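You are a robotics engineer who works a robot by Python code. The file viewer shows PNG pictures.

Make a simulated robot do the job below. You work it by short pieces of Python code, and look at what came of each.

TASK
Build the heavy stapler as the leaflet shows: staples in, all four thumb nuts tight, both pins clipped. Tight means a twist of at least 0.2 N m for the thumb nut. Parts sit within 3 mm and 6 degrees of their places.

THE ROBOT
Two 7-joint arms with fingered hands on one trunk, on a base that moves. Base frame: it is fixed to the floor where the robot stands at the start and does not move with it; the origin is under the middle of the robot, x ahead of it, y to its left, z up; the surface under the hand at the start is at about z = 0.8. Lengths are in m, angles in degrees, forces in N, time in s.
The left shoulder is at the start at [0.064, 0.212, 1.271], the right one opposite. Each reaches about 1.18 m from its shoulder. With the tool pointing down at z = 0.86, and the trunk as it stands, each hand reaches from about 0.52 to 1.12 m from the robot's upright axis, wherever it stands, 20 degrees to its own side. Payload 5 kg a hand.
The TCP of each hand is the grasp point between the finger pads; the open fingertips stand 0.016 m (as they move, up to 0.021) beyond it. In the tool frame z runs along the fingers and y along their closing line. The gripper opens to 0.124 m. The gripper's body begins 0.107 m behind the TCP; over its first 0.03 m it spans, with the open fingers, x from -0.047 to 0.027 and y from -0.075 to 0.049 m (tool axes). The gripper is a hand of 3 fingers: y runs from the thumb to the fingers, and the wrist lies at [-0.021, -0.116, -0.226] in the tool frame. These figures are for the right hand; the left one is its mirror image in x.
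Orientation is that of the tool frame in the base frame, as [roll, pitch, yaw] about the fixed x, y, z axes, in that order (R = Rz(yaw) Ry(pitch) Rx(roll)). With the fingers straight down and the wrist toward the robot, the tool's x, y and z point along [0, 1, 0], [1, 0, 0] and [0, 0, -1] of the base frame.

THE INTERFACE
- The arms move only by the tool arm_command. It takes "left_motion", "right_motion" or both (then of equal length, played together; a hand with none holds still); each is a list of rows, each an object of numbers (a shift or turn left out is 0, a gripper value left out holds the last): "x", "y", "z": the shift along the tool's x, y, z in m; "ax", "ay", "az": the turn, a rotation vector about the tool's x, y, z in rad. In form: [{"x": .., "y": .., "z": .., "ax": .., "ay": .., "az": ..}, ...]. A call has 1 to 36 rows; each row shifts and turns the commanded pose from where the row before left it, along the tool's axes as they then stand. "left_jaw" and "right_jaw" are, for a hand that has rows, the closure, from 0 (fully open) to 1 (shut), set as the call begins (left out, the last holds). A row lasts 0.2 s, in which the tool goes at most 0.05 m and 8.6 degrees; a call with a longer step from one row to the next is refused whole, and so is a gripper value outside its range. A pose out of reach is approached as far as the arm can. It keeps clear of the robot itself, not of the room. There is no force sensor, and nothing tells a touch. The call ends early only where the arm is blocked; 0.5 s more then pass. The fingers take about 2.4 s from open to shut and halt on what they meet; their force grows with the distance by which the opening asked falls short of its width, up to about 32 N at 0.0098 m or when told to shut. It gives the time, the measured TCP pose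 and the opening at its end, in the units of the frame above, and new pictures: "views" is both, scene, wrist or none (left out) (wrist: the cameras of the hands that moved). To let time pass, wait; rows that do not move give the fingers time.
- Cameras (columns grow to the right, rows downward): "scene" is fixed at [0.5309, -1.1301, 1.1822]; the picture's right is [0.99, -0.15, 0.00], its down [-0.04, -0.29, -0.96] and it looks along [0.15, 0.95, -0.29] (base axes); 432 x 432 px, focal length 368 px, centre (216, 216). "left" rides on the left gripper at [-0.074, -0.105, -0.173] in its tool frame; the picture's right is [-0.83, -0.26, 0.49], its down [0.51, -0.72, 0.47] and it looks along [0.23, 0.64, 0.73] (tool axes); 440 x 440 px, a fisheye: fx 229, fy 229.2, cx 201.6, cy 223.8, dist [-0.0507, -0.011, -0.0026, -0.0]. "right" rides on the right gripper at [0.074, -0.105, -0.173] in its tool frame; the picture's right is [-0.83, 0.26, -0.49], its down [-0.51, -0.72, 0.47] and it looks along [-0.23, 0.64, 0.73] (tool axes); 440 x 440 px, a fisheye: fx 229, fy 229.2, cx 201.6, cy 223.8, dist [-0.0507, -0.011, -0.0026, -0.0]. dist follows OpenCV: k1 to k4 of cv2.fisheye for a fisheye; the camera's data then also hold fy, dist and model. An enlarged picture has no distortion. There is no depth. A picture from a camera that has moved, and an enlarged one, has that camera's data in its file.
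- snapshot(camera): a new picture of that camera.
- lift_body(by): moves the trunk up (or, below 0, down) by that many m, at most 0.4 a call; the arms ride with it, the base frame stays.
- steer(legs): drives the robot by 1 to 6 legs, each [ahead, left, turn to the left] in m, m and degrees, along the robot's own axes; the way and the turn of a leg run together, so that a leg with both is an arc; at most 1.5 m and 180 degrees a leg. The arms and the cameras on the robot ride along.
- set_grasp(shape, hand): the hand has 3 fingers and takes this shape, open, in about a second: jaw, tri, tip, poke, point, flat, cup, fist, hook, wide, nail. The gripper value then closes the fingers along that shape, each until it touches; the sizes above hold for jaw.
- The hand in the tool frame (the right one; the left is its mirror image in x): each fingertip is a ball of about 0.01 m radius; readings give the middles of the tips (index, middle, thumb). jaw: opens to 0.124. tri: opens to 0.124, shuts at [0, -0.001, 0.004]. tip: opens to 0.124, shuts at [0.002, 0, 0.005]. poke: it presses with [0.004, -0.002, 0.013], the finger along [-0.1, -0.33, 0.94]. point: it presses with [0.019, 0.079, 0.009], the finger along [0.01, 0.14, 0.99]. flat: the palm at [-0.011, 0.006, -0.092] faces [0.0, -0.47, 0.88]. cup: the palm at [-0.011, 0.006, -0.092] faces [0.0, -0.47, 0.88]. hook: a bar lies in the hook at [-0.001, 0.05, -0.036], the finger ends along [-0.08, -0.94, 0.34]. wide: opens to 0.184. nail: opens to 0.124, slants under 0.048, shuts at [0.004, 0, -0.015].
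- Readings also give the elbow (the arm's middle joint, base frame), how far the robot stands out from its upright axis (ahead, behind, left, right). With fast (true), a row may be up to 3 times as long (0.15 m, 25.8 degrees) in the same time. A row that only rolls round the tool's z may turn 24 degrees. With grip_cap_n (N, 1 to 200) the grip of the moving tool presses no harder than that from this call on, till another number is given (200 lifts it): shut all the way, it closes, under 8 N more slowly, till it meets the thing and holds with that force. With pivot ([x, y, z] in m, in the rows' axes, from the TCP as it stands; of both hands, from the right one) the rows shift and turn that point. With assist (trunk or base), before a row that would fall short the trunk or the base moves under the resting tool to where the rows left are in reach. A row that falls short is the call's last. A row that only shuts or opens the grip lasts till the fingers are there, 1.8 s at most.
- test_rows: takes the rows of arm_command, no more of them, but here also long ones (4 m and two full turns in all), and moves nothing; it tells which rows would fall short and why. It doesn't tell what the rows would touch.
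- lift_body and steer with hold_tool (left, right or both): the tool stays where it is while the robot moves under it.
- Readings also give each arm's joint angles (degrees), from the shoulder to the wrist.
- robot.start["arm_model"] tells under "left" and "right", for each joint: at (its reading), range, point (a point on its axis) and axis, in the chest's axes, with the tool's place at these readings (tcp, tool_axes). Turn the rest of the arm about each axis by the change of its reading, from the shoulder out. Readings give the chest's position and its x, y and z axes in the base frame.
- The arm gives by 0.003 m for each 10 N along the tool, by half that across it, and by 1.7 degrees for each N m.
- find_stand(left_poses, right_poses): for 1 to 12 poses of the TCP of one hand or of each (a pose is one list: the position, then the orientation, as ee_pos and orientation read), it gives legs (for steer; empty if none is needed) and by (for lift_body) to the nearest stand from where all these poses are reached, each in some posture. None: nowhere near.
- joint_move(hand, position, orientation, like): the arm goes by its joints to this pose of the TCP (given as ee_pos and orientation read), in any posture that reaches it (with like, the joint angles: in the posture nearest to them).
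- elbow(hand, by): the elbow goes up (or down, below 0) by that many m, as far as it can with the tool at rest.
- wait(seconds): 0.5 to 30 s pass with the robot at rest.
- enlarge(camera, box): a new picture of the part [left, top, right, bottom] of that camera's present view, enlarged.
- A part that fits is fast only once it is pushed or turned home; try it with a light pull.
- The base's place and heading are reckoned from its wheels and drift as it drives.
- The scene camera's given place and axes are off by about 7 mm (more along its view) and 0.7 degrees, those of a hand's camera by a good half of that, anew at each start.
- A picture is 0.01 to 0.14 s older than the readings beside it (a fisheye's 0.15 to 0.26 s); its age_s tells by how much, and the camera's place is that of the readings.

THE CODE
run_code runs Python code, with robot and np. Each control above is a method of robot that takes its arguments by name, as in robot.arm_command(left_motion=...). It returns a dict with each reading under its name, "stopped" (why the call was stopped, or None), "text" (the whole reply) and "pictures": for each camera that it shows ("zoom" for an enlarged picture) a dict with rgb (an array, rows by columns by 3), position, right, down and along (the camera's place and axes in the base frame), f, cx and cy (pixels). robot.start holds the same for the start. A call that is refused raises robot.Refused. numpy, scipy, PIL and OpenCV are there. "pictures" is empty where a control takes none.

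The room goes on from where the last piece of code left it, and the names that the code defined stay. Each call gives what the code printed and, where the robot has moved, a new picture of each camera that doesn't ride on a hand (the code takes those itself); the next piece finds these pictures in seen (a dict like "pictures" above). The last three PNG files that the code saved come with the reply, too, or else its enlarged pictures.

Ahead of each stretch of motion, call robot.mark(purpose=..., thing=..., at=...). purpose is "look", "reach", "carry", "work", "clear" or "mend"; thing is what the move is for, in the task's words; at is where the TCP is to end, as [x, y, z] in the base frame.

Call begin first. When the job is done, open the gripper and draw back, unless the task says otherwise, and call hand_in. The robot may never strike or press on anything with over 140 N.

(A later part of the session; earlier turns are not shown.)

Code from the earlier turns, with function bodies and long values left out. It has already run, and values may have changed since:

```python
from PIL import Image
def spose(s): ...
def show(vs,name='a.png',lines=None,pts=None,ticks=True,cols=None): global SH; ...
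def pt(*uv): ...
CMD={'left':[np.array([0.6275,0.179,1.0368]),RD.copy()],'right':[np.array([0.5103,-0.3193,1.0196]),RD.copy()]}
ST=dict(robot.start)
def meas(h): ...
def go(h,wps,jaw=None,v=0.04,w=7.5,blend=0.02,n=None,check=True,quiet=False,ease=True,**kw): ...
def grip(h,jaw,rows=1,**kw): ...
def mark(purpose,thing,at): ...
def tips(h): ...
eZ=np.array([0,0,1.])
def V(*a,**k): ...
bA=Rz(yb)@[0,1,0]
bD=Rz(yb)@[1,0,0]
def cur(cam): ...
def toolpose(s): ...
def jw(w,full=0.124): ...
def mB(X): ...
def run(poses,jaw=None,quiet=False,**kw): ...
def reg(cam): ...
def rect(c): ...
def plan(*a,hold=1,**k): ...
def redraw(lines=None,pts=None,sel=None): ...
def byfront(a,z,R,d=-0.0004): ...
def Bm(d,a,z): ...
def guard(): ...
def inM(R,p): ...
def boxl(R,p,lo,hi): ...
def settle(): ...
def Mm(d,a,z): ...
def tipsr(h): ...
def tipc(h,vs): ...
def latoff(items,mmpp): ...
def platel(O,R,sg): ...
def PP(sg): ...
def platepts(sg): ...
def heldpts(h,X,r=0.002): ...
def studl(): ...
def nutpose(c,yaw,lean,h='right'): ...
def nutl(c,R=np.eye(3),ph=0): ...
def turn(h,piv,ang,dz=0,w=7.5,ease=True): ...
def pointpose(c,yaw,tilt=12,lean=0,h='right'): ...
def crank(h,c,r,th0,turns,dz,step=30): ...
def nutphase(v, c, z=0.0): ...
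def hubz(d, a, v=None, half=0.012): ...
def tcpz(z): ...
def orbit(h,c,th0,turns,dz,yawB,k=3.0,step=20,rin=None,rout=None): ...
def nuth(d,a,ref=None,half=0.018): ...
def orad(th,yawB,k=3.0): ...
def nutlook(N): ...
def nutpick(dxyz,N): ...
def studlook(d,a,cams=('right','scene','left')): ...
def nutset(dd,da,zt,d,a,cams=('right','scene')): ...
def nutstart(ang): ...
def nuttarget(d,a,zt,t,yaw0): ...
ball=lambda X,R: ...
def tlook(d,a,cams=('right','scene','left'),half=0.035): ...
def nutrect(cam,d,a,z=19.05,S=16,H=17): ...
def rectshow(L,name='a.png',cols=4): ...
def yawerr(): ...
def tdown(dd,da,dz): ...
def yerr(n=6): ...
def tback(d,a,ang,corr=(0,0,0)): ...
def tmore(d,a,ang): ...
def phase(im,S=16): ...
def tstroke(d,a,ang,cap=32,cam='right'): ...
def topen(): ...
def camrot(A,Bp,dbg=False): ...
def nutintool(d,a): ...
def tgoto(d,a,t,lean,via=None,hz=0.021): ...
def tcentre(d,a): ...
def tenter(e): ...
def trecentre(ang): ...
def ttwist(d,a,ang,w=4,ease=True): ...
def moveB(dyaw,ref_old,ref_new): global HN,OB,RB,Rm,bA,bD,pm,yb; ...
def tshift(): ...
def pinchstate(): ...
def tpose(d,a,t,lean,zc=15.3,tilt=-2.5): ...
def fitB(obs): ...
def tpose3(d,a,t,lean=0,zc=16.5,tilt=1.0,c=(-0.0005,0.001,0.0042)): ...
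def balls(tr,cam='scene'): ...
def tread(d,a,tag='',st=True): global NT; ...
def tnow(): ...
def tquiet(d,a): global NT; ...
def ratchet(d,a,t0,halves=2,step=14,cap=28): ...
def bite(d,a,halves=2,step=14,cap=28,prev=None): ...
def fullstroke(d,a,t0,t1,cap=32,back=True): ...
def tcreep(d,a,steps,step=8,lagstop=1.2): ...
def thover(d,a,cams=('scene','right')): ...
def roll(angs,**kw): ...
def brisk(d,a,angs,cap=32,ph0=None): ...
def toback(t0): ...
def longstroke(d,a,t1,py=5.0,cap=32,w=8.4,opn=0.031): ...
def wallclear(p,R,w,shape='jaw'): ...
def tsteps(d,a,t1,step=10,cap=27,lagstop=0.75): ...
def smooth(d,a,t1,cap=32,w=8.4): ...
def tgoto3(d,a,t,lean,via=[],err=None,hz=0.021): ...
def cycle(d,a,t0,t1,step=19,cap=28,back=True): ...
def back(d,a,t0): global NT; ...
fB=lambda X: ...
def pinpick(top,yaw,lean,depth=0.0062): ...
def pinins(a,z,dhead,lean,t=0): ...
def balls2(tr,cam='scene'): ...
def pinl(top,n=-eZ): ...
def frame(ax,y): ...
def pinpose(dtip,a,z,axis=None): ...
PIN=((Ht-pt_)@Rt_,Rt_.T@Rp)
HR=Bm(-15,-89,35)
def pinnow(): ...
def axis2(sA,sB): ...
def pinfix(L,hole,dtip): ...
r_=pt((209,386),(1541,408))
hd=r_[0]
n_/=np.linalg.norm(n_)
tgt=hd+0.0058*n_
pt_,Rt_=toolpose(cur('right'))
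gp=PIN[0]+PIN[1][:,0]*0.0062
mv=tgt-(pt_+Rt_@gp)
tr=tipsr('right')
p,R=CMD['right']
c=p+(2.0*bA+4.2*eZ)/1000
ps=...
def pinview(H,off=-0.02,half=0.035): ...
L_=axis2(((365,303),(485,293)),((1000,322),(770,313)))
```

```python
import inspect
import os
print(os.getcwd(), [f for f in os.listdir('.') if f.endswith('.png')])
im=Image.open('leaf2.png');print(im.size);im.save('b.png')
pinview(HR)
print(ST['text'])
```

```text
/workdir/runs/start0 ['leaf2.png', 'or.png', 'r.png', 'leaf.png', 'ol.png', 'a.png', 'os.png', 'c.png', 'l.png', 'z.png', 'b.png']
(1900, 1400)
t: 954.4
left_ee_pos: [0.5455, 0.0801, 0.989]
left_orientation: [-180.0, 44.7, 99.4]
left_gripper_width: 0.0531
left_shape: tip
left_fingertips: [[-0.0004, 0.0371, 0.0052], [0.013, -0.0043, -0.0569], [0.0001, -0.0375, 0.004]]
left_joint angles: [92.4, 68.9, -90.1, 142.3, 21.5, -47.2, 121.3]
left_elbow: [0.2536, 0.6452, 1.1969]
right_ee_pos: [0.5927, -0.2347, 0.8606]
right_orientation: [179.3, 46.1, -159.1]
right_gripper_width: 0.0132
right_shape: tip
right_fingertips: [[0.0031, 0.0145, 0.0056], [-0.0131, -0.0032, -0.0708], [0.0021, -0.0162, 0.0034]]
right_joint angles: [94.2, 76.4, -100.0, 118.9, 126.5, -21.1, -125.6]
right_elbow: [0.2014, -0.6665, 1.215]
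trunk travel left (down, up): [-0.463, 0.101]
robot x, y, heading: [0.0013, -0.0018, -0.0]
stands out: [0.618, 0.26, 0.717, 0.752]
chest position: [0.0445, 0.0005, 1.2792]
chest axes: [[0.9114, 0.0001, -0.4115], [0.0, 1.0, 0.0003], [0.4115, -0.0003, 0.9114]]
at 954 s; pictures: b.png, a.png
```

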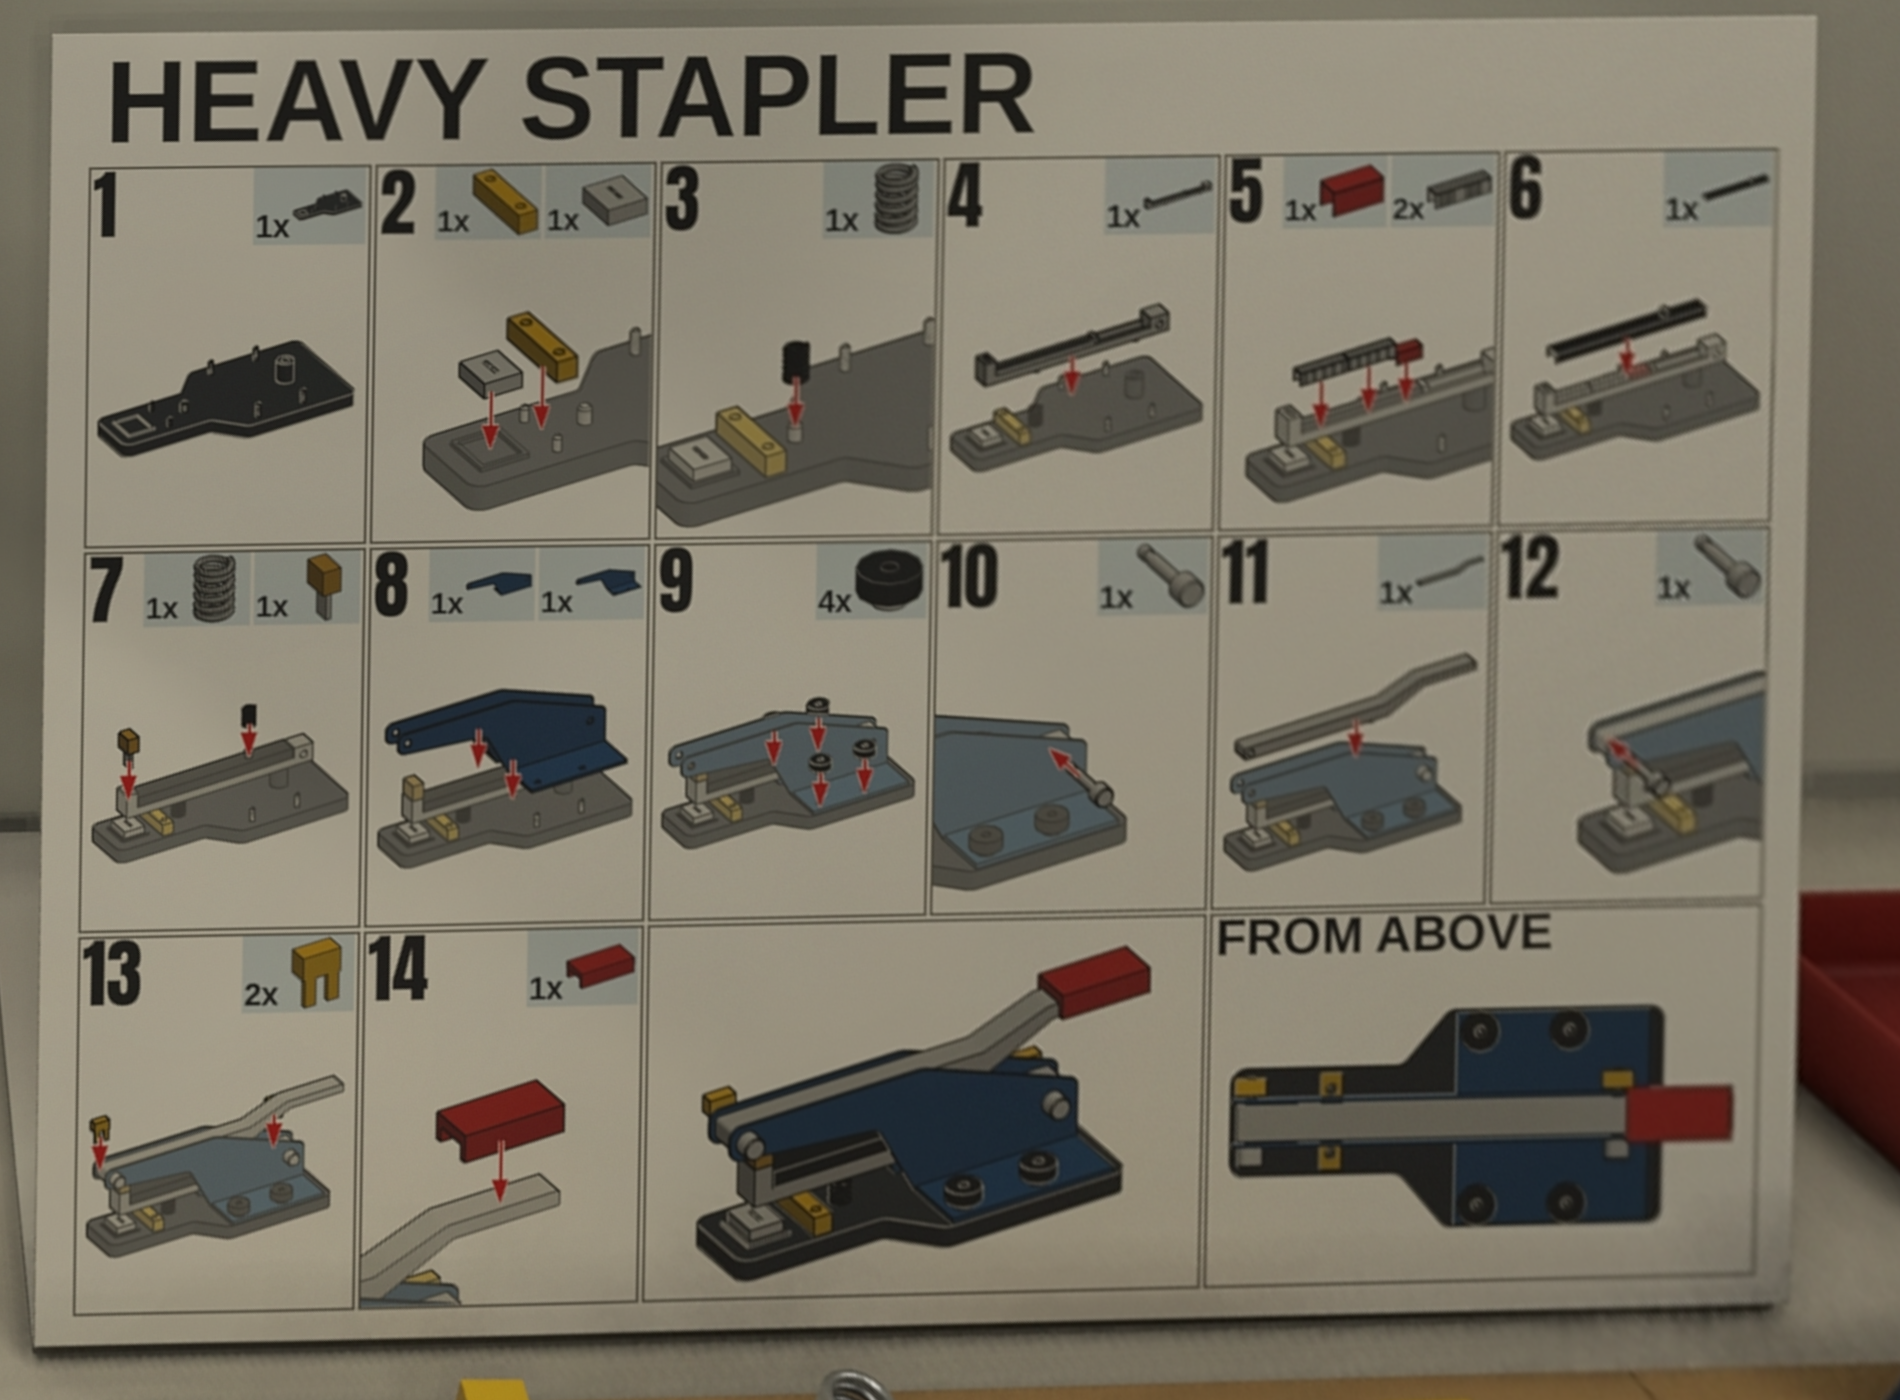

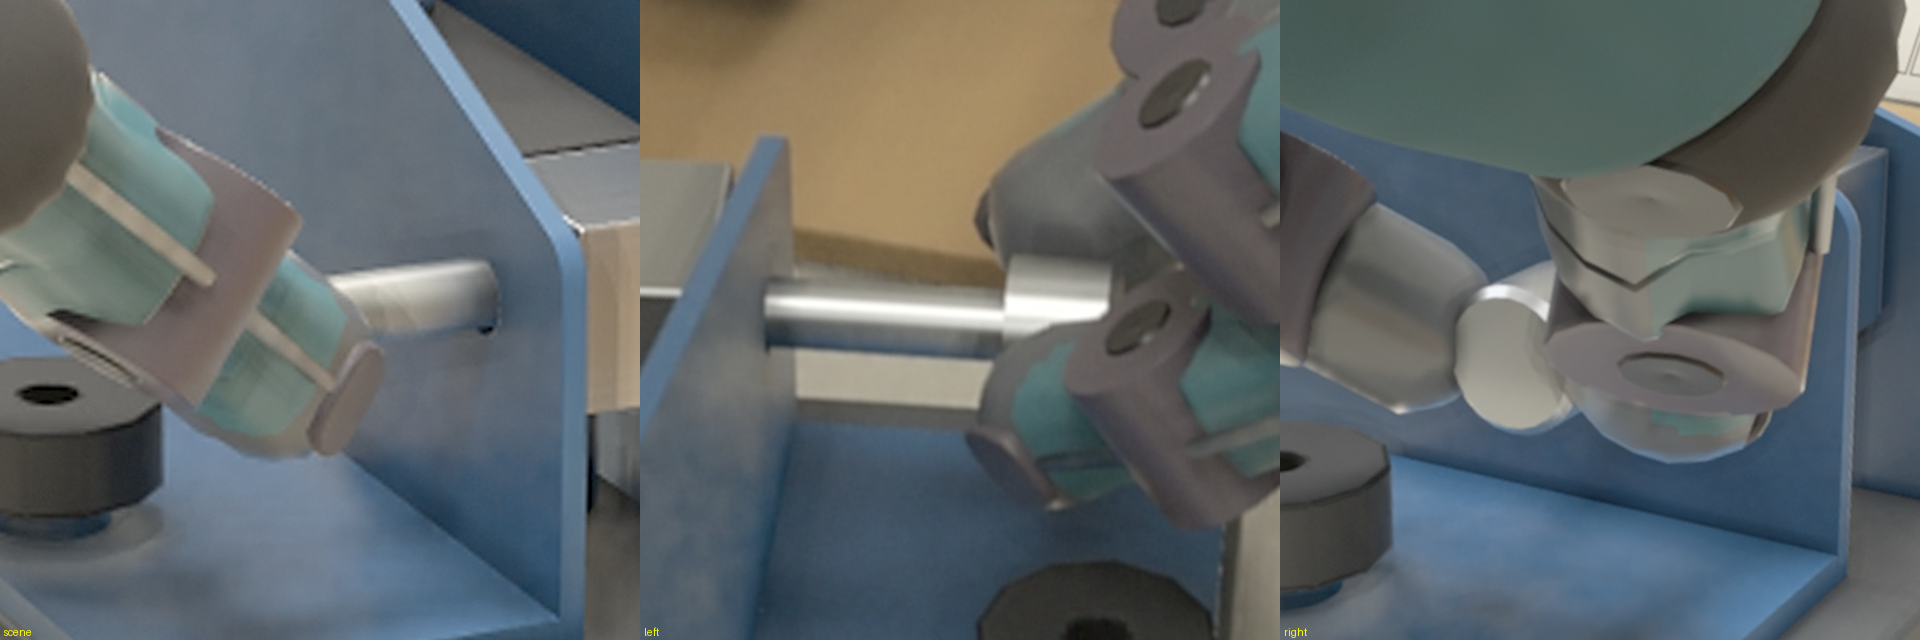

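```python
p,R=CMD['right'];m0=meas('right')[0]
q=p-0.0028*bA-0.0032*eZ
mark('work','rear pin',q)
go('right',[(q,R)],v=0.0008,grip_cap_n=9)
print('moved B mm',((meas('right')[0]-m0)@RB*1000).round(1),'meas-cmd',((meas('right')[0]-CMD['right'][0])@RB*1000).round(1),ST['right_gripper_width'])
pinview(HR)
```

```text
right t=956.1 cmd [ 0.5943 -0.2413  0.8574] meas-cmd mm [ 0.6  4.6 -1.6] deg [ 0.11 -0.04 -0.26] w 0.0134 q [93.3, 76.2, -99.4, 118.2, 127.5, -21.1, -127.0]
moved B mm [ 1.4 -2.6 -4.8] meas-cmd [ 2.2  4.1 -1.6] 0.0134
at 956 s; pictures: scene, a.png
```

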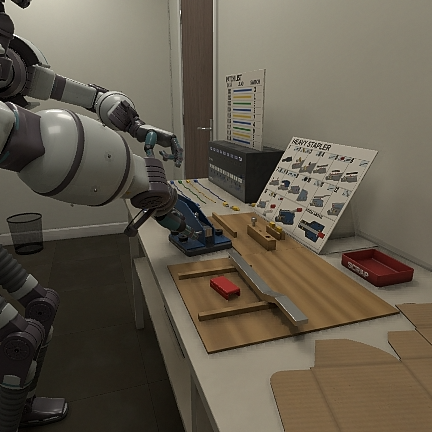

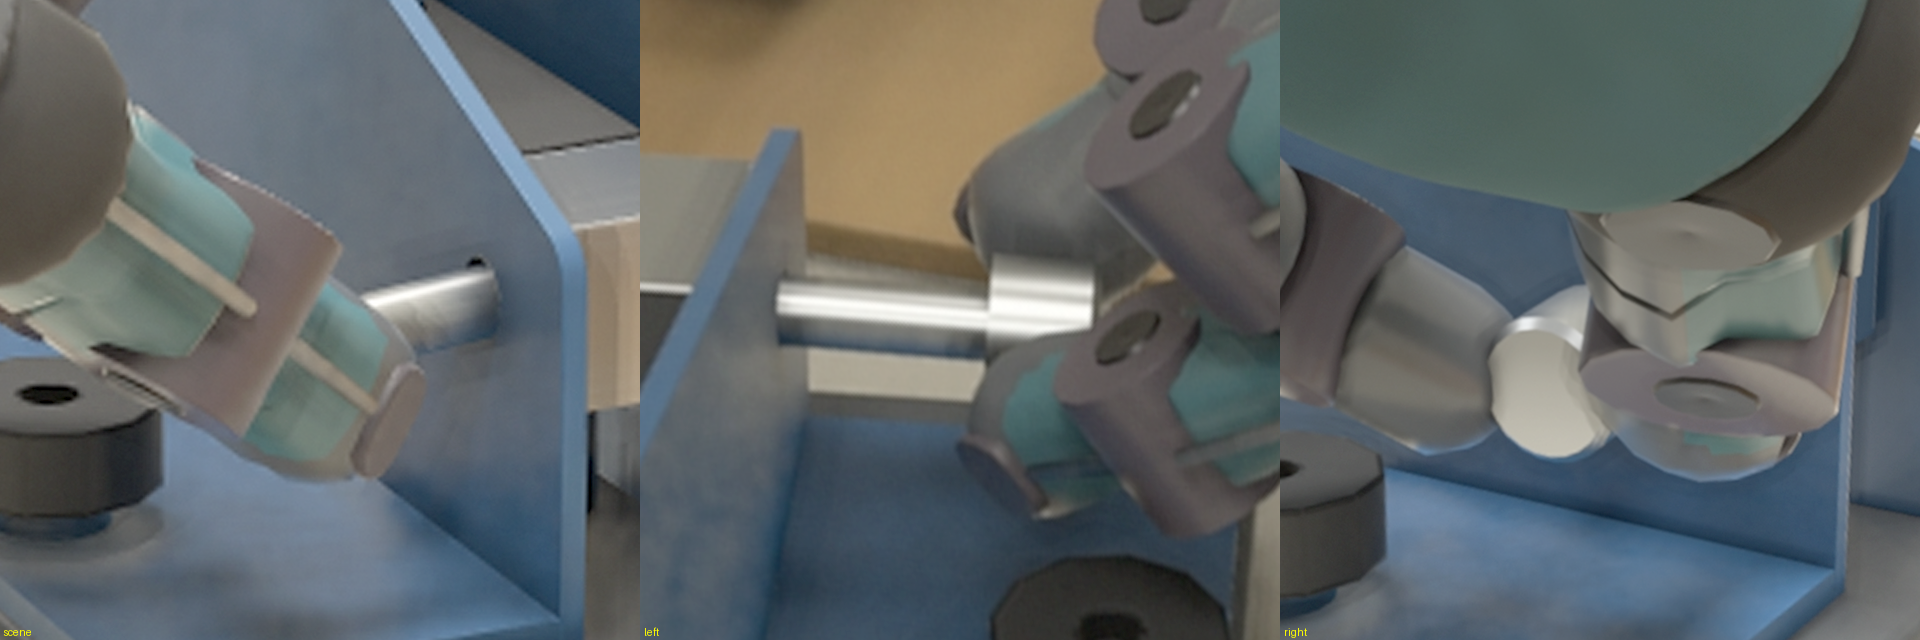

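```python
p,R=CMD['right'];m0=meas('right')[0]
q1=p+0.0008*bA+0.0014*eZ+0.003*bD
q=q1+0.0145*bD
mark('work','rear pin',q)
go('right',[(q1,R),(q,R)],v=0.002,blend=0.001,grip_cap_n=9)
print('moved B mm',((meas('right')[0]-m0)@RB*1000).round(1),'meas-cmd',((meas('right')[0]-CMD['right'][0])@RB*1000).round(1),ST['right_gripper_width'])
pinview(HR,off=0.0,half=0.045)
```

```text
right t=958.8 cmd [ 0.6104 -0.2345  0.8588] meas-cmd mm [ 0.3  5.2 -0.9] deg [ 0.07  0.05 -0.26] w 0.0133 q [93.8, 74.4, -98.9, 116.8, 126.4, -21.4, -125.0]
moved B mm [17.4  1.4  2.1] meas-cmd [ 2.1  4.7 -0.9] 0.0133
at 959 s; pictures: scene, a.png
```

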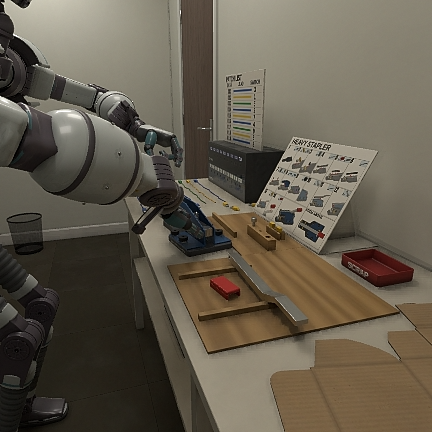

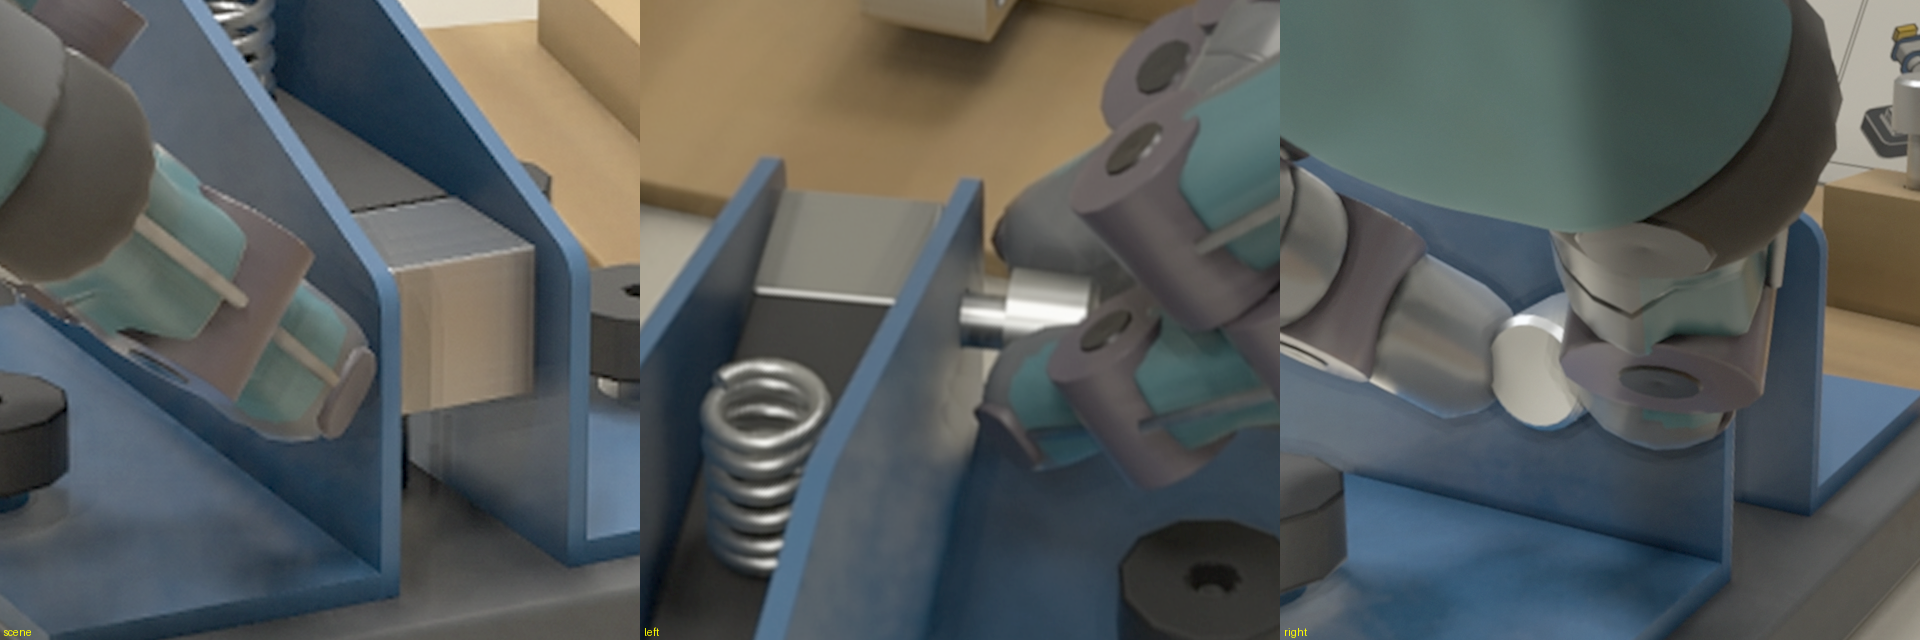

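```python
p,R=CMD['right'];m0=meas('right')[0];p_pin=p.copy()
mark('work','rear pin',p-0.007*bD)
ps=[(p,R)]*2+plan('right',[(p-0.019*bD,R)],0.008,7.5,0.01,None,hold=0)
run({'right':ps},{'right':jw(0.023)},grip_cap_n=12)
ps=[tuple(CMD['right'])]*2+plan('right',[(p-0.007*bD,R)],0.0022,7.5,0.01,None)
run({'right':ps},{'right':1.0},grip_cap_n=12)
print('moved B mm',((meas('right')[0]-m0)@RB*1000).round(1),'meas-cmd',((meas('right')[0]-CMD['right'][0])@RB*1000).round(1),ST['right_gripper_width'])
pinview(HR,off=0.0,half=0.035)
```

```text
right t=961.3 cmd [ 0.5926 -0.2411  0.8588] meas-cmd mm [1.1 5.2 0.2] deg [ 0.11 -0.04 -0.26] w 0.0223 q [95.2, 76.5, -101.0, 118.8, 127.7, -20.9, -126.9]
right t=964.3 cmd [ 0.6038 -0.2369  0.8588] meas-cmd mm [-1.6  3.1 -0.5] deg [ 0.23  0.22 -0.35] w 0.0 q [95.3, 75.4, -100.6, 117.8, 127.3, -21.1, -125.8]
moved B mm [-9.5 -1.3  0.4] meas-cmd [-0.4  3.5 -0.5] 0.0
at 964 s; pictures: scene, a.png
```

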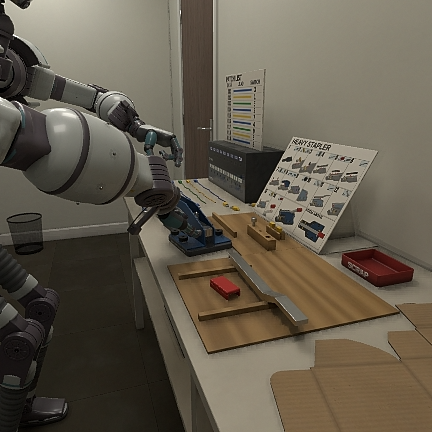

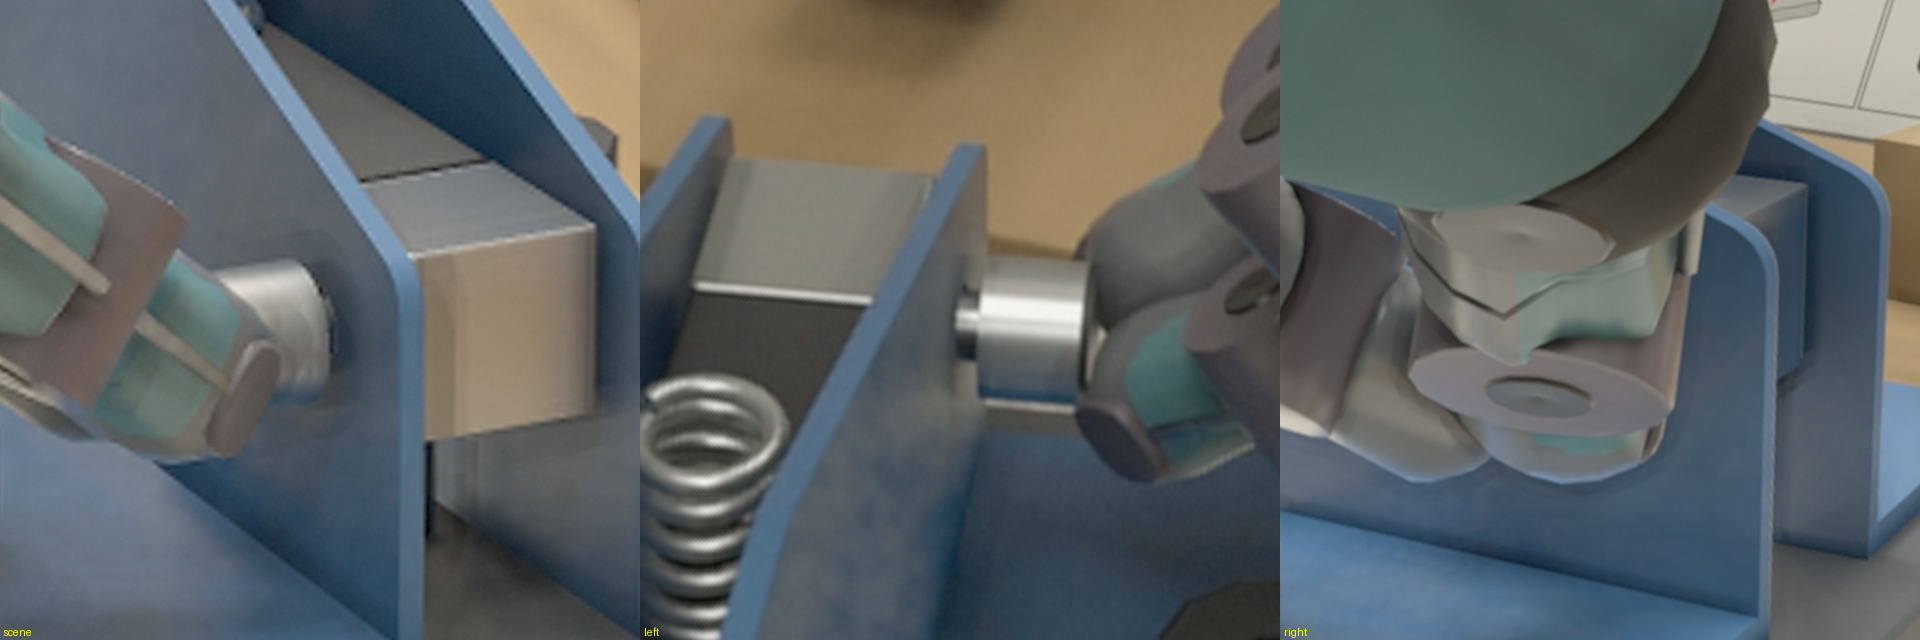

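```python
p,R=CMD['right'];m0=meas('right')[0]
go('right',[(p+0.0035*bD,R)],v=0.001,grip_cap_n=12)
print('moved B mm',((meas('right')[0]-m0)@RB*1000).round(1),'meas-cmd',((meas('right')[0]-CMD['right'][0])@RB*1000).round(1),ST['right_gripper_width'])
pinview(HR,off=0.0,half=0.035)
```

```text
right t=965.6 cmd [ 0.6071 -0.2357  0.8588] meas-cmd mm [-4.5  2.  -0.4] deg [ 0.1   0.38 -0.22] w 0.0 q [95.3, 75.2, -100.5, 117.6, 127.1, -21.4, -125.5]
moved B mm [ 0.4 -0.   0.1] meas-cmd [-3.5  3.4 -0.4] 0.0
at 966 s; pictures: scene, a.png
```

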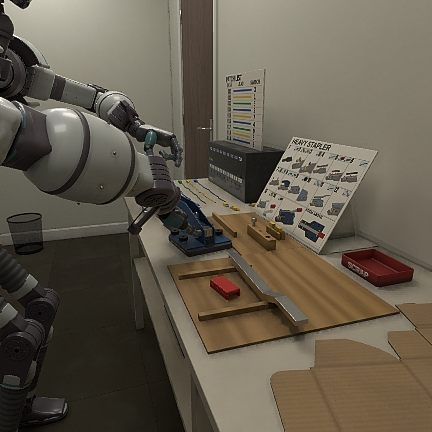

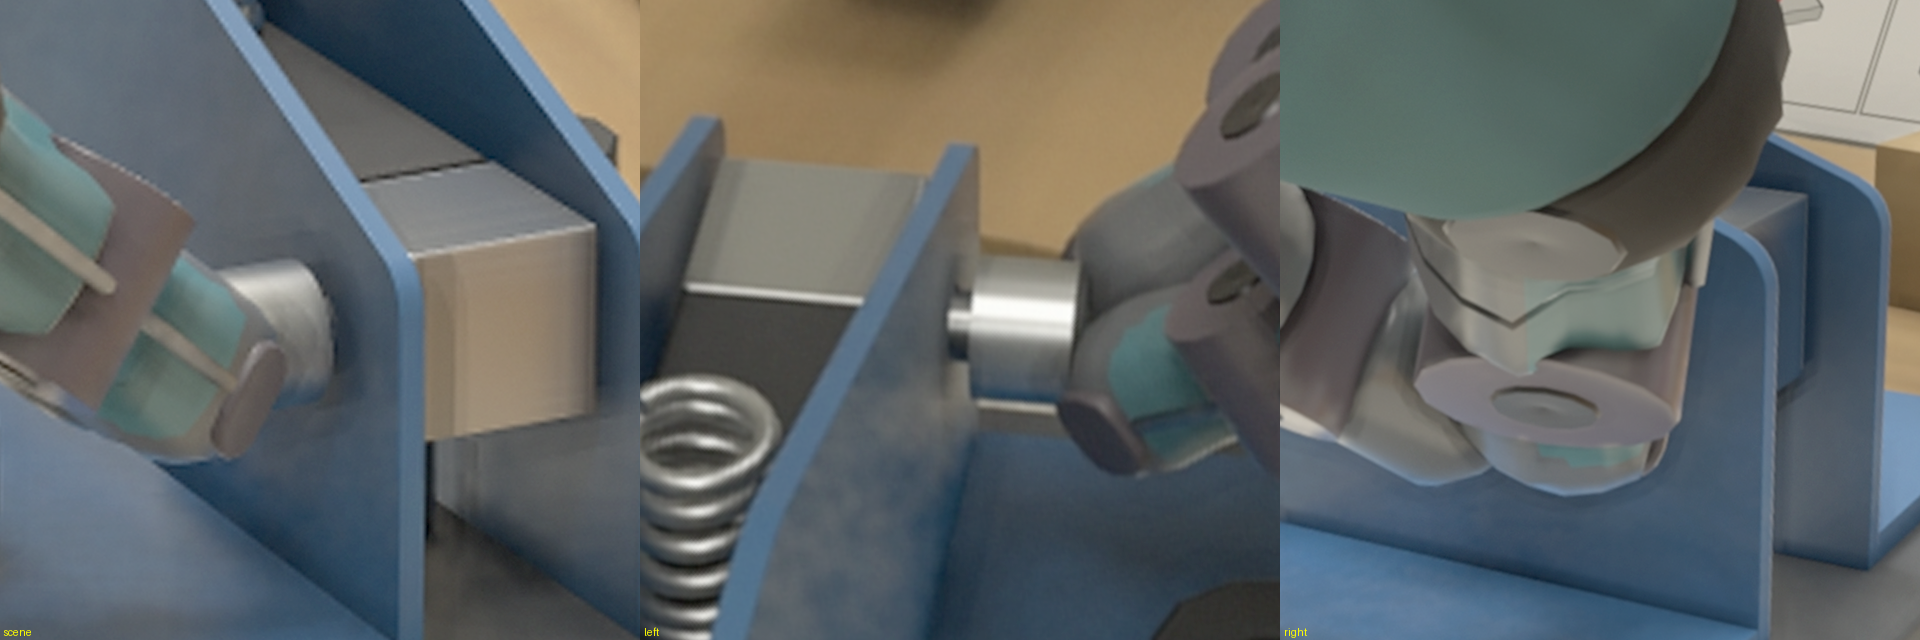

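```python
im=Image.open('leaf2.png')
a=im.crop((1540,1030,1760,1250)).resize((880,880),Image.LANCZOS);b=im.crop((1200,1030,1420,1250)).resize((880,880),Image.LANCZOS)
J=Image.new('RGB',(1760,880));J.paste(a,(0,0));J.paste(b,(880,0));J.save('b.png')
show([V('left',HR+0.012*bD,0.04,900),V('scene',HR+0.012*bD,0.04,900)],'a.png')
print(mB(spose(cur('left'))[1]))
```

```text
[-72.9 306.2 342. ]
at 966 s; pictures: b.png, a.png
```

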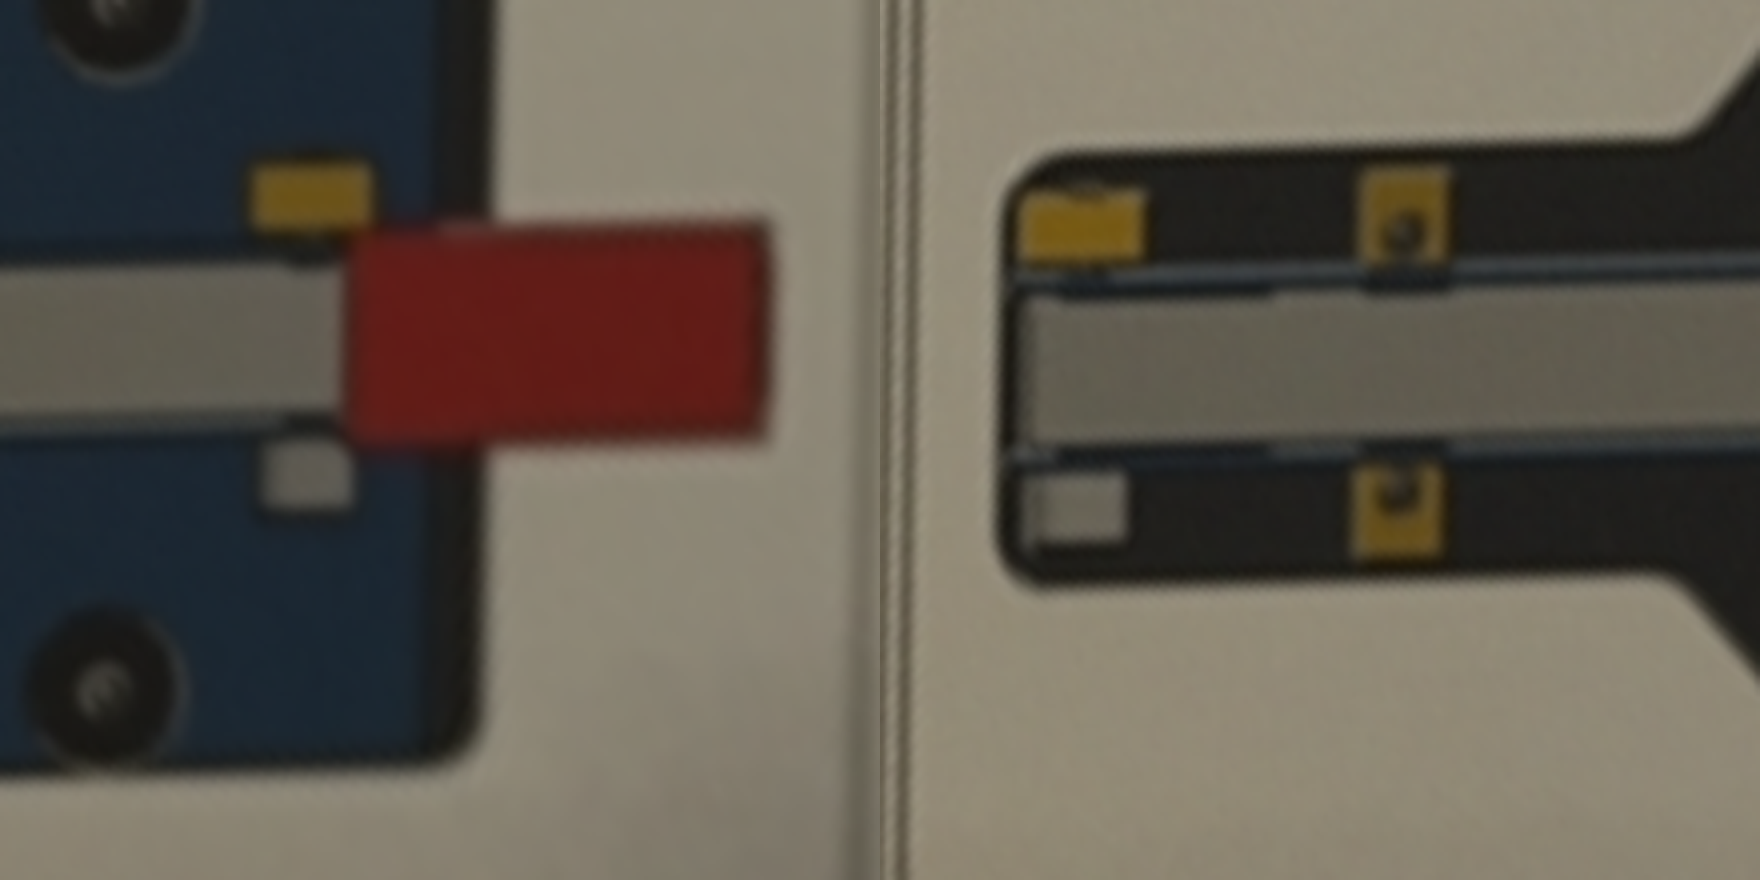

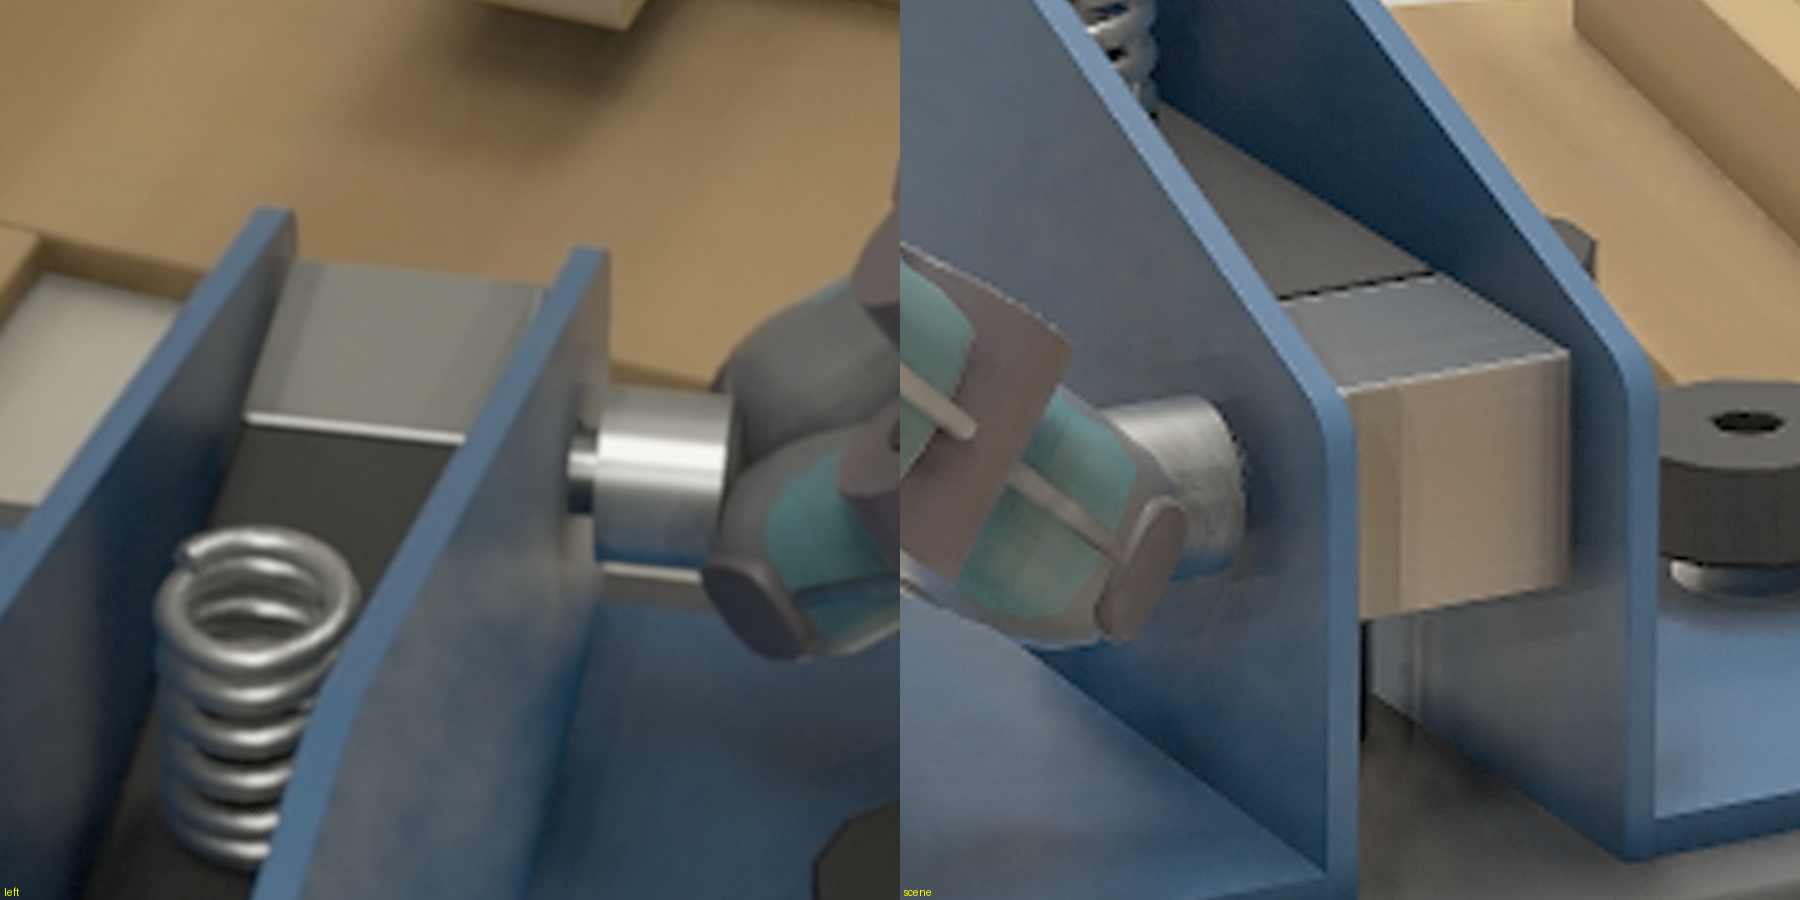

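```python
p,R=CMD['right'];m0=meas('right')[0]
q1=p-0.002*bD+0.0015*bA-0.002*eZ;q2=p-0.002*bD+0.003*bA-0.0045*eZ
go('right',[(q1,R),(q2,R)],v=0.0008,blend=0.001,grip_cap_n=12)
print('moved B mm',((meas('right')[0]-m0)@RB*1000).round(1),'meas-cmd',((meas('right')[0]-CMD['right'][0])@RB*1000).round(1),ST['right_gripper_width'])
pinview(HR,off=0.0,half=0.035)
```

```text
right t=967.9 cmd [ 0.6042 -0.2336  0.8543] meas-cmd mm [-3.1  3.2 -0.8] deg [ 0.2   0.31 -0.35] w 0.0 q [94.7, 75.0, -100.6, 117.8, 126.6, -20.5, -125.4]
moved B mm [-0.3  3.6 -4.9] meas-cmd [-1.8  4.  -0.8] 0.0
at 968 s; pictures: scene, a.png
```

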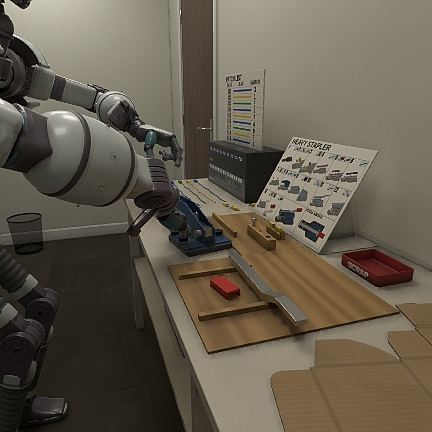

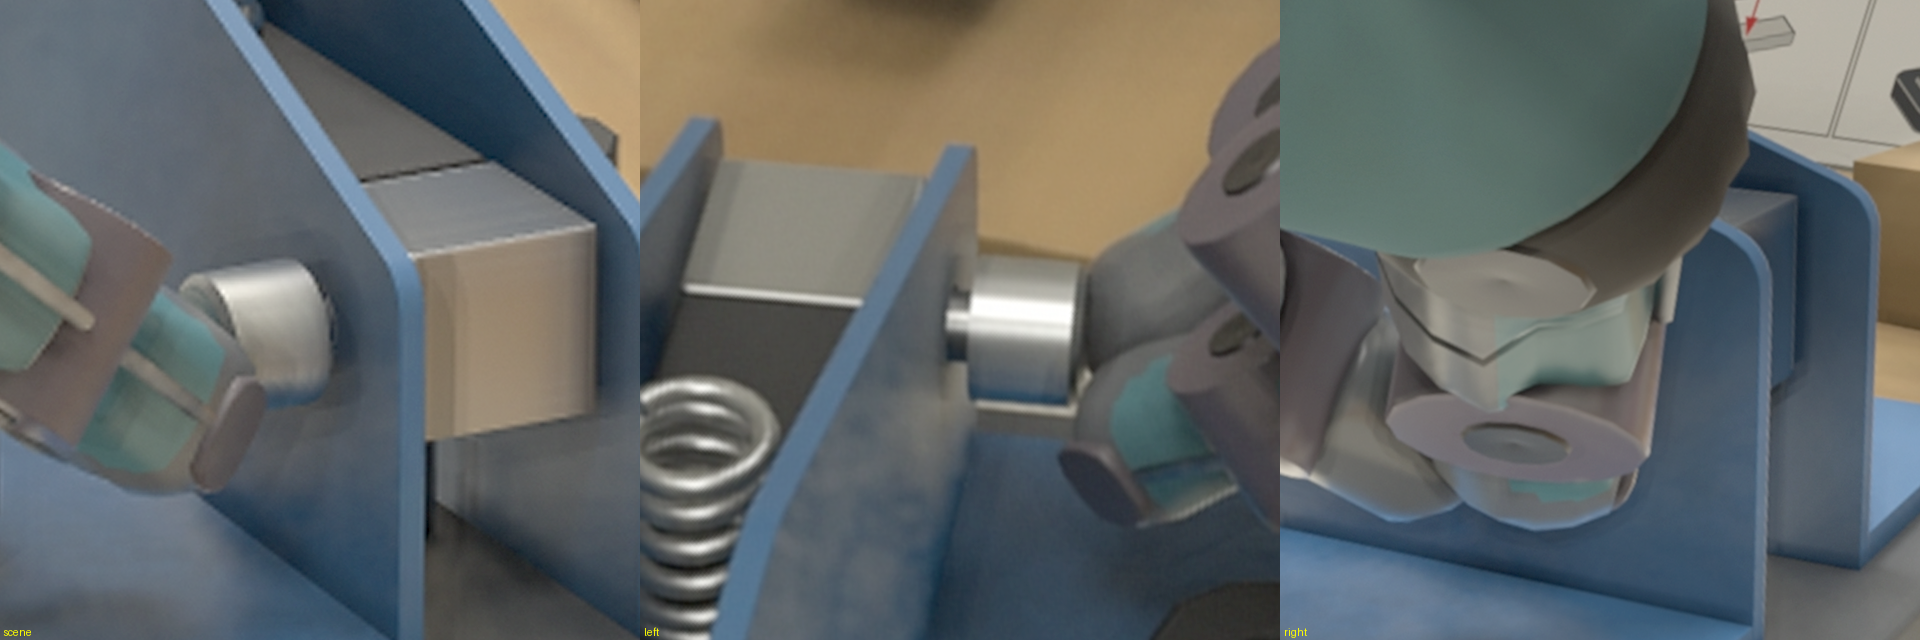

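```python
p,R=CMD['right']
mark('mend','rear pin',p_pin+0.001*bD)
b=p_pin-0.0125*bD
ps=plan('right',[(b,R)],0.004,7.5,0.01,None,hold=1)
run({'right':ps},{'right':jw(0.024)},grip_cap_n=10,quiet=True)
go('right',[(p_pin+0.0008*bD+0.0005*eZ,R)],v=0.005,grip_cap_n=10)
print(((meas('right')[0]-CMD['right'][0])@RB*1000).round(1),mB(tips('right')))
pinview(HR,off=0.0,half=0.035)
```

```text
right t=970.4 cmd [ 0.6111 -0.2342  0.8593] meas-cmd mm [ 1.1  4.2 -1.1] deg [ 0.23  0.22 -0.15] w 0.0224 q [94.6, 74.3, -99.3, 116.8, 126.8, -21.6, -125.2]
[ 2.5  3.5 -1.1] [[ -27.5  -70.3   34.5]
 [ -63.1  -96.5   88.4]
 [ -26.5 -114.1   36.9]]
at 970 s; pictures: scene, a.png
```

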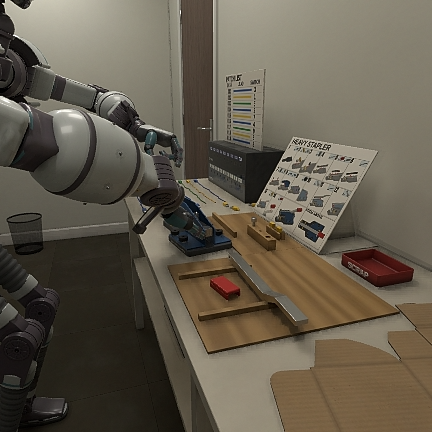

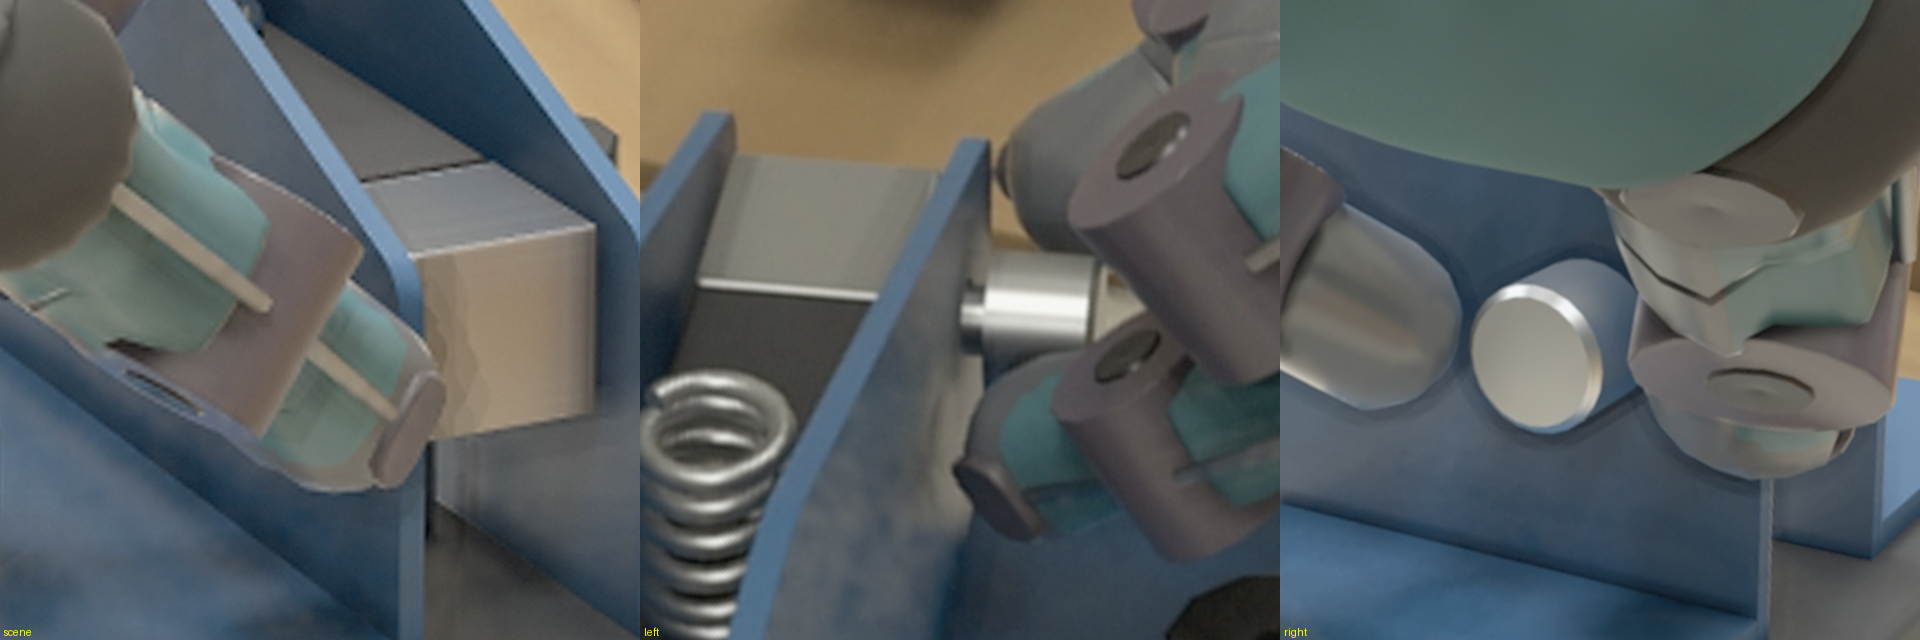

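```python
grip('right',1.0,grip_cap_n=9,quiet=True)
p,R=CMD['right'];m0=meas('right')[0];print(ST['right_gripper_width'],((m0-p)@RB*1000).round(1))
mark('work','rear pin',p+0.002*bD)
off=[(0.4,0.8,-0.2),(0.8,1.5,-0.5),(0.9,0.7,-0.8),(1.0,-0.3,-1.0),(1.1,-1.2,-1.2),(1.2,-0.4,-1.5),(1.3,0.7,-1.7),(1.4,1.6,-1.9),(1.5,0.7,-2.2),(1.6,-0.3,-2.4),(1.7,-1.2,-2.5),(1.8,-0.4,-2.0),(1.9,0.3,-1.3),(2.0,0.3,-0.8),(2.0,0.3,-0.8)]
run({'right':[(p+RB@np.array(o)/1000,R) for o in off]},{'right':1.0},grip_cap_n=9)
print('moved B mm',((meas('right')[0]-m0)@RB*1000).round(1),'meas-cmd',((meas('right')[0]-CMD['right'][0])@RB*1000).round(1),ST['right_gripper_width'])
pinview(HR,off=0.0,half=0.035)
```

```text
0.0076 [ 2.8  3.9 -0.7]
right t=974.8 cmd [ 0.6129 -0.2332  0.8585] meas-cmd mm [-0.2  5.3 -1.2] deg [ 0.13  0.29 -0.22] w 0.0087 q [94.5, 73.8, -100.0, 116.3, 127.2, -21.1, -125.5]
moved B mm [ 0.8  1.4 -1.3] meas-cmd [ 1.7  5.  -1.2] 0.0087
at 975 s; pictures: scene, a.png
```

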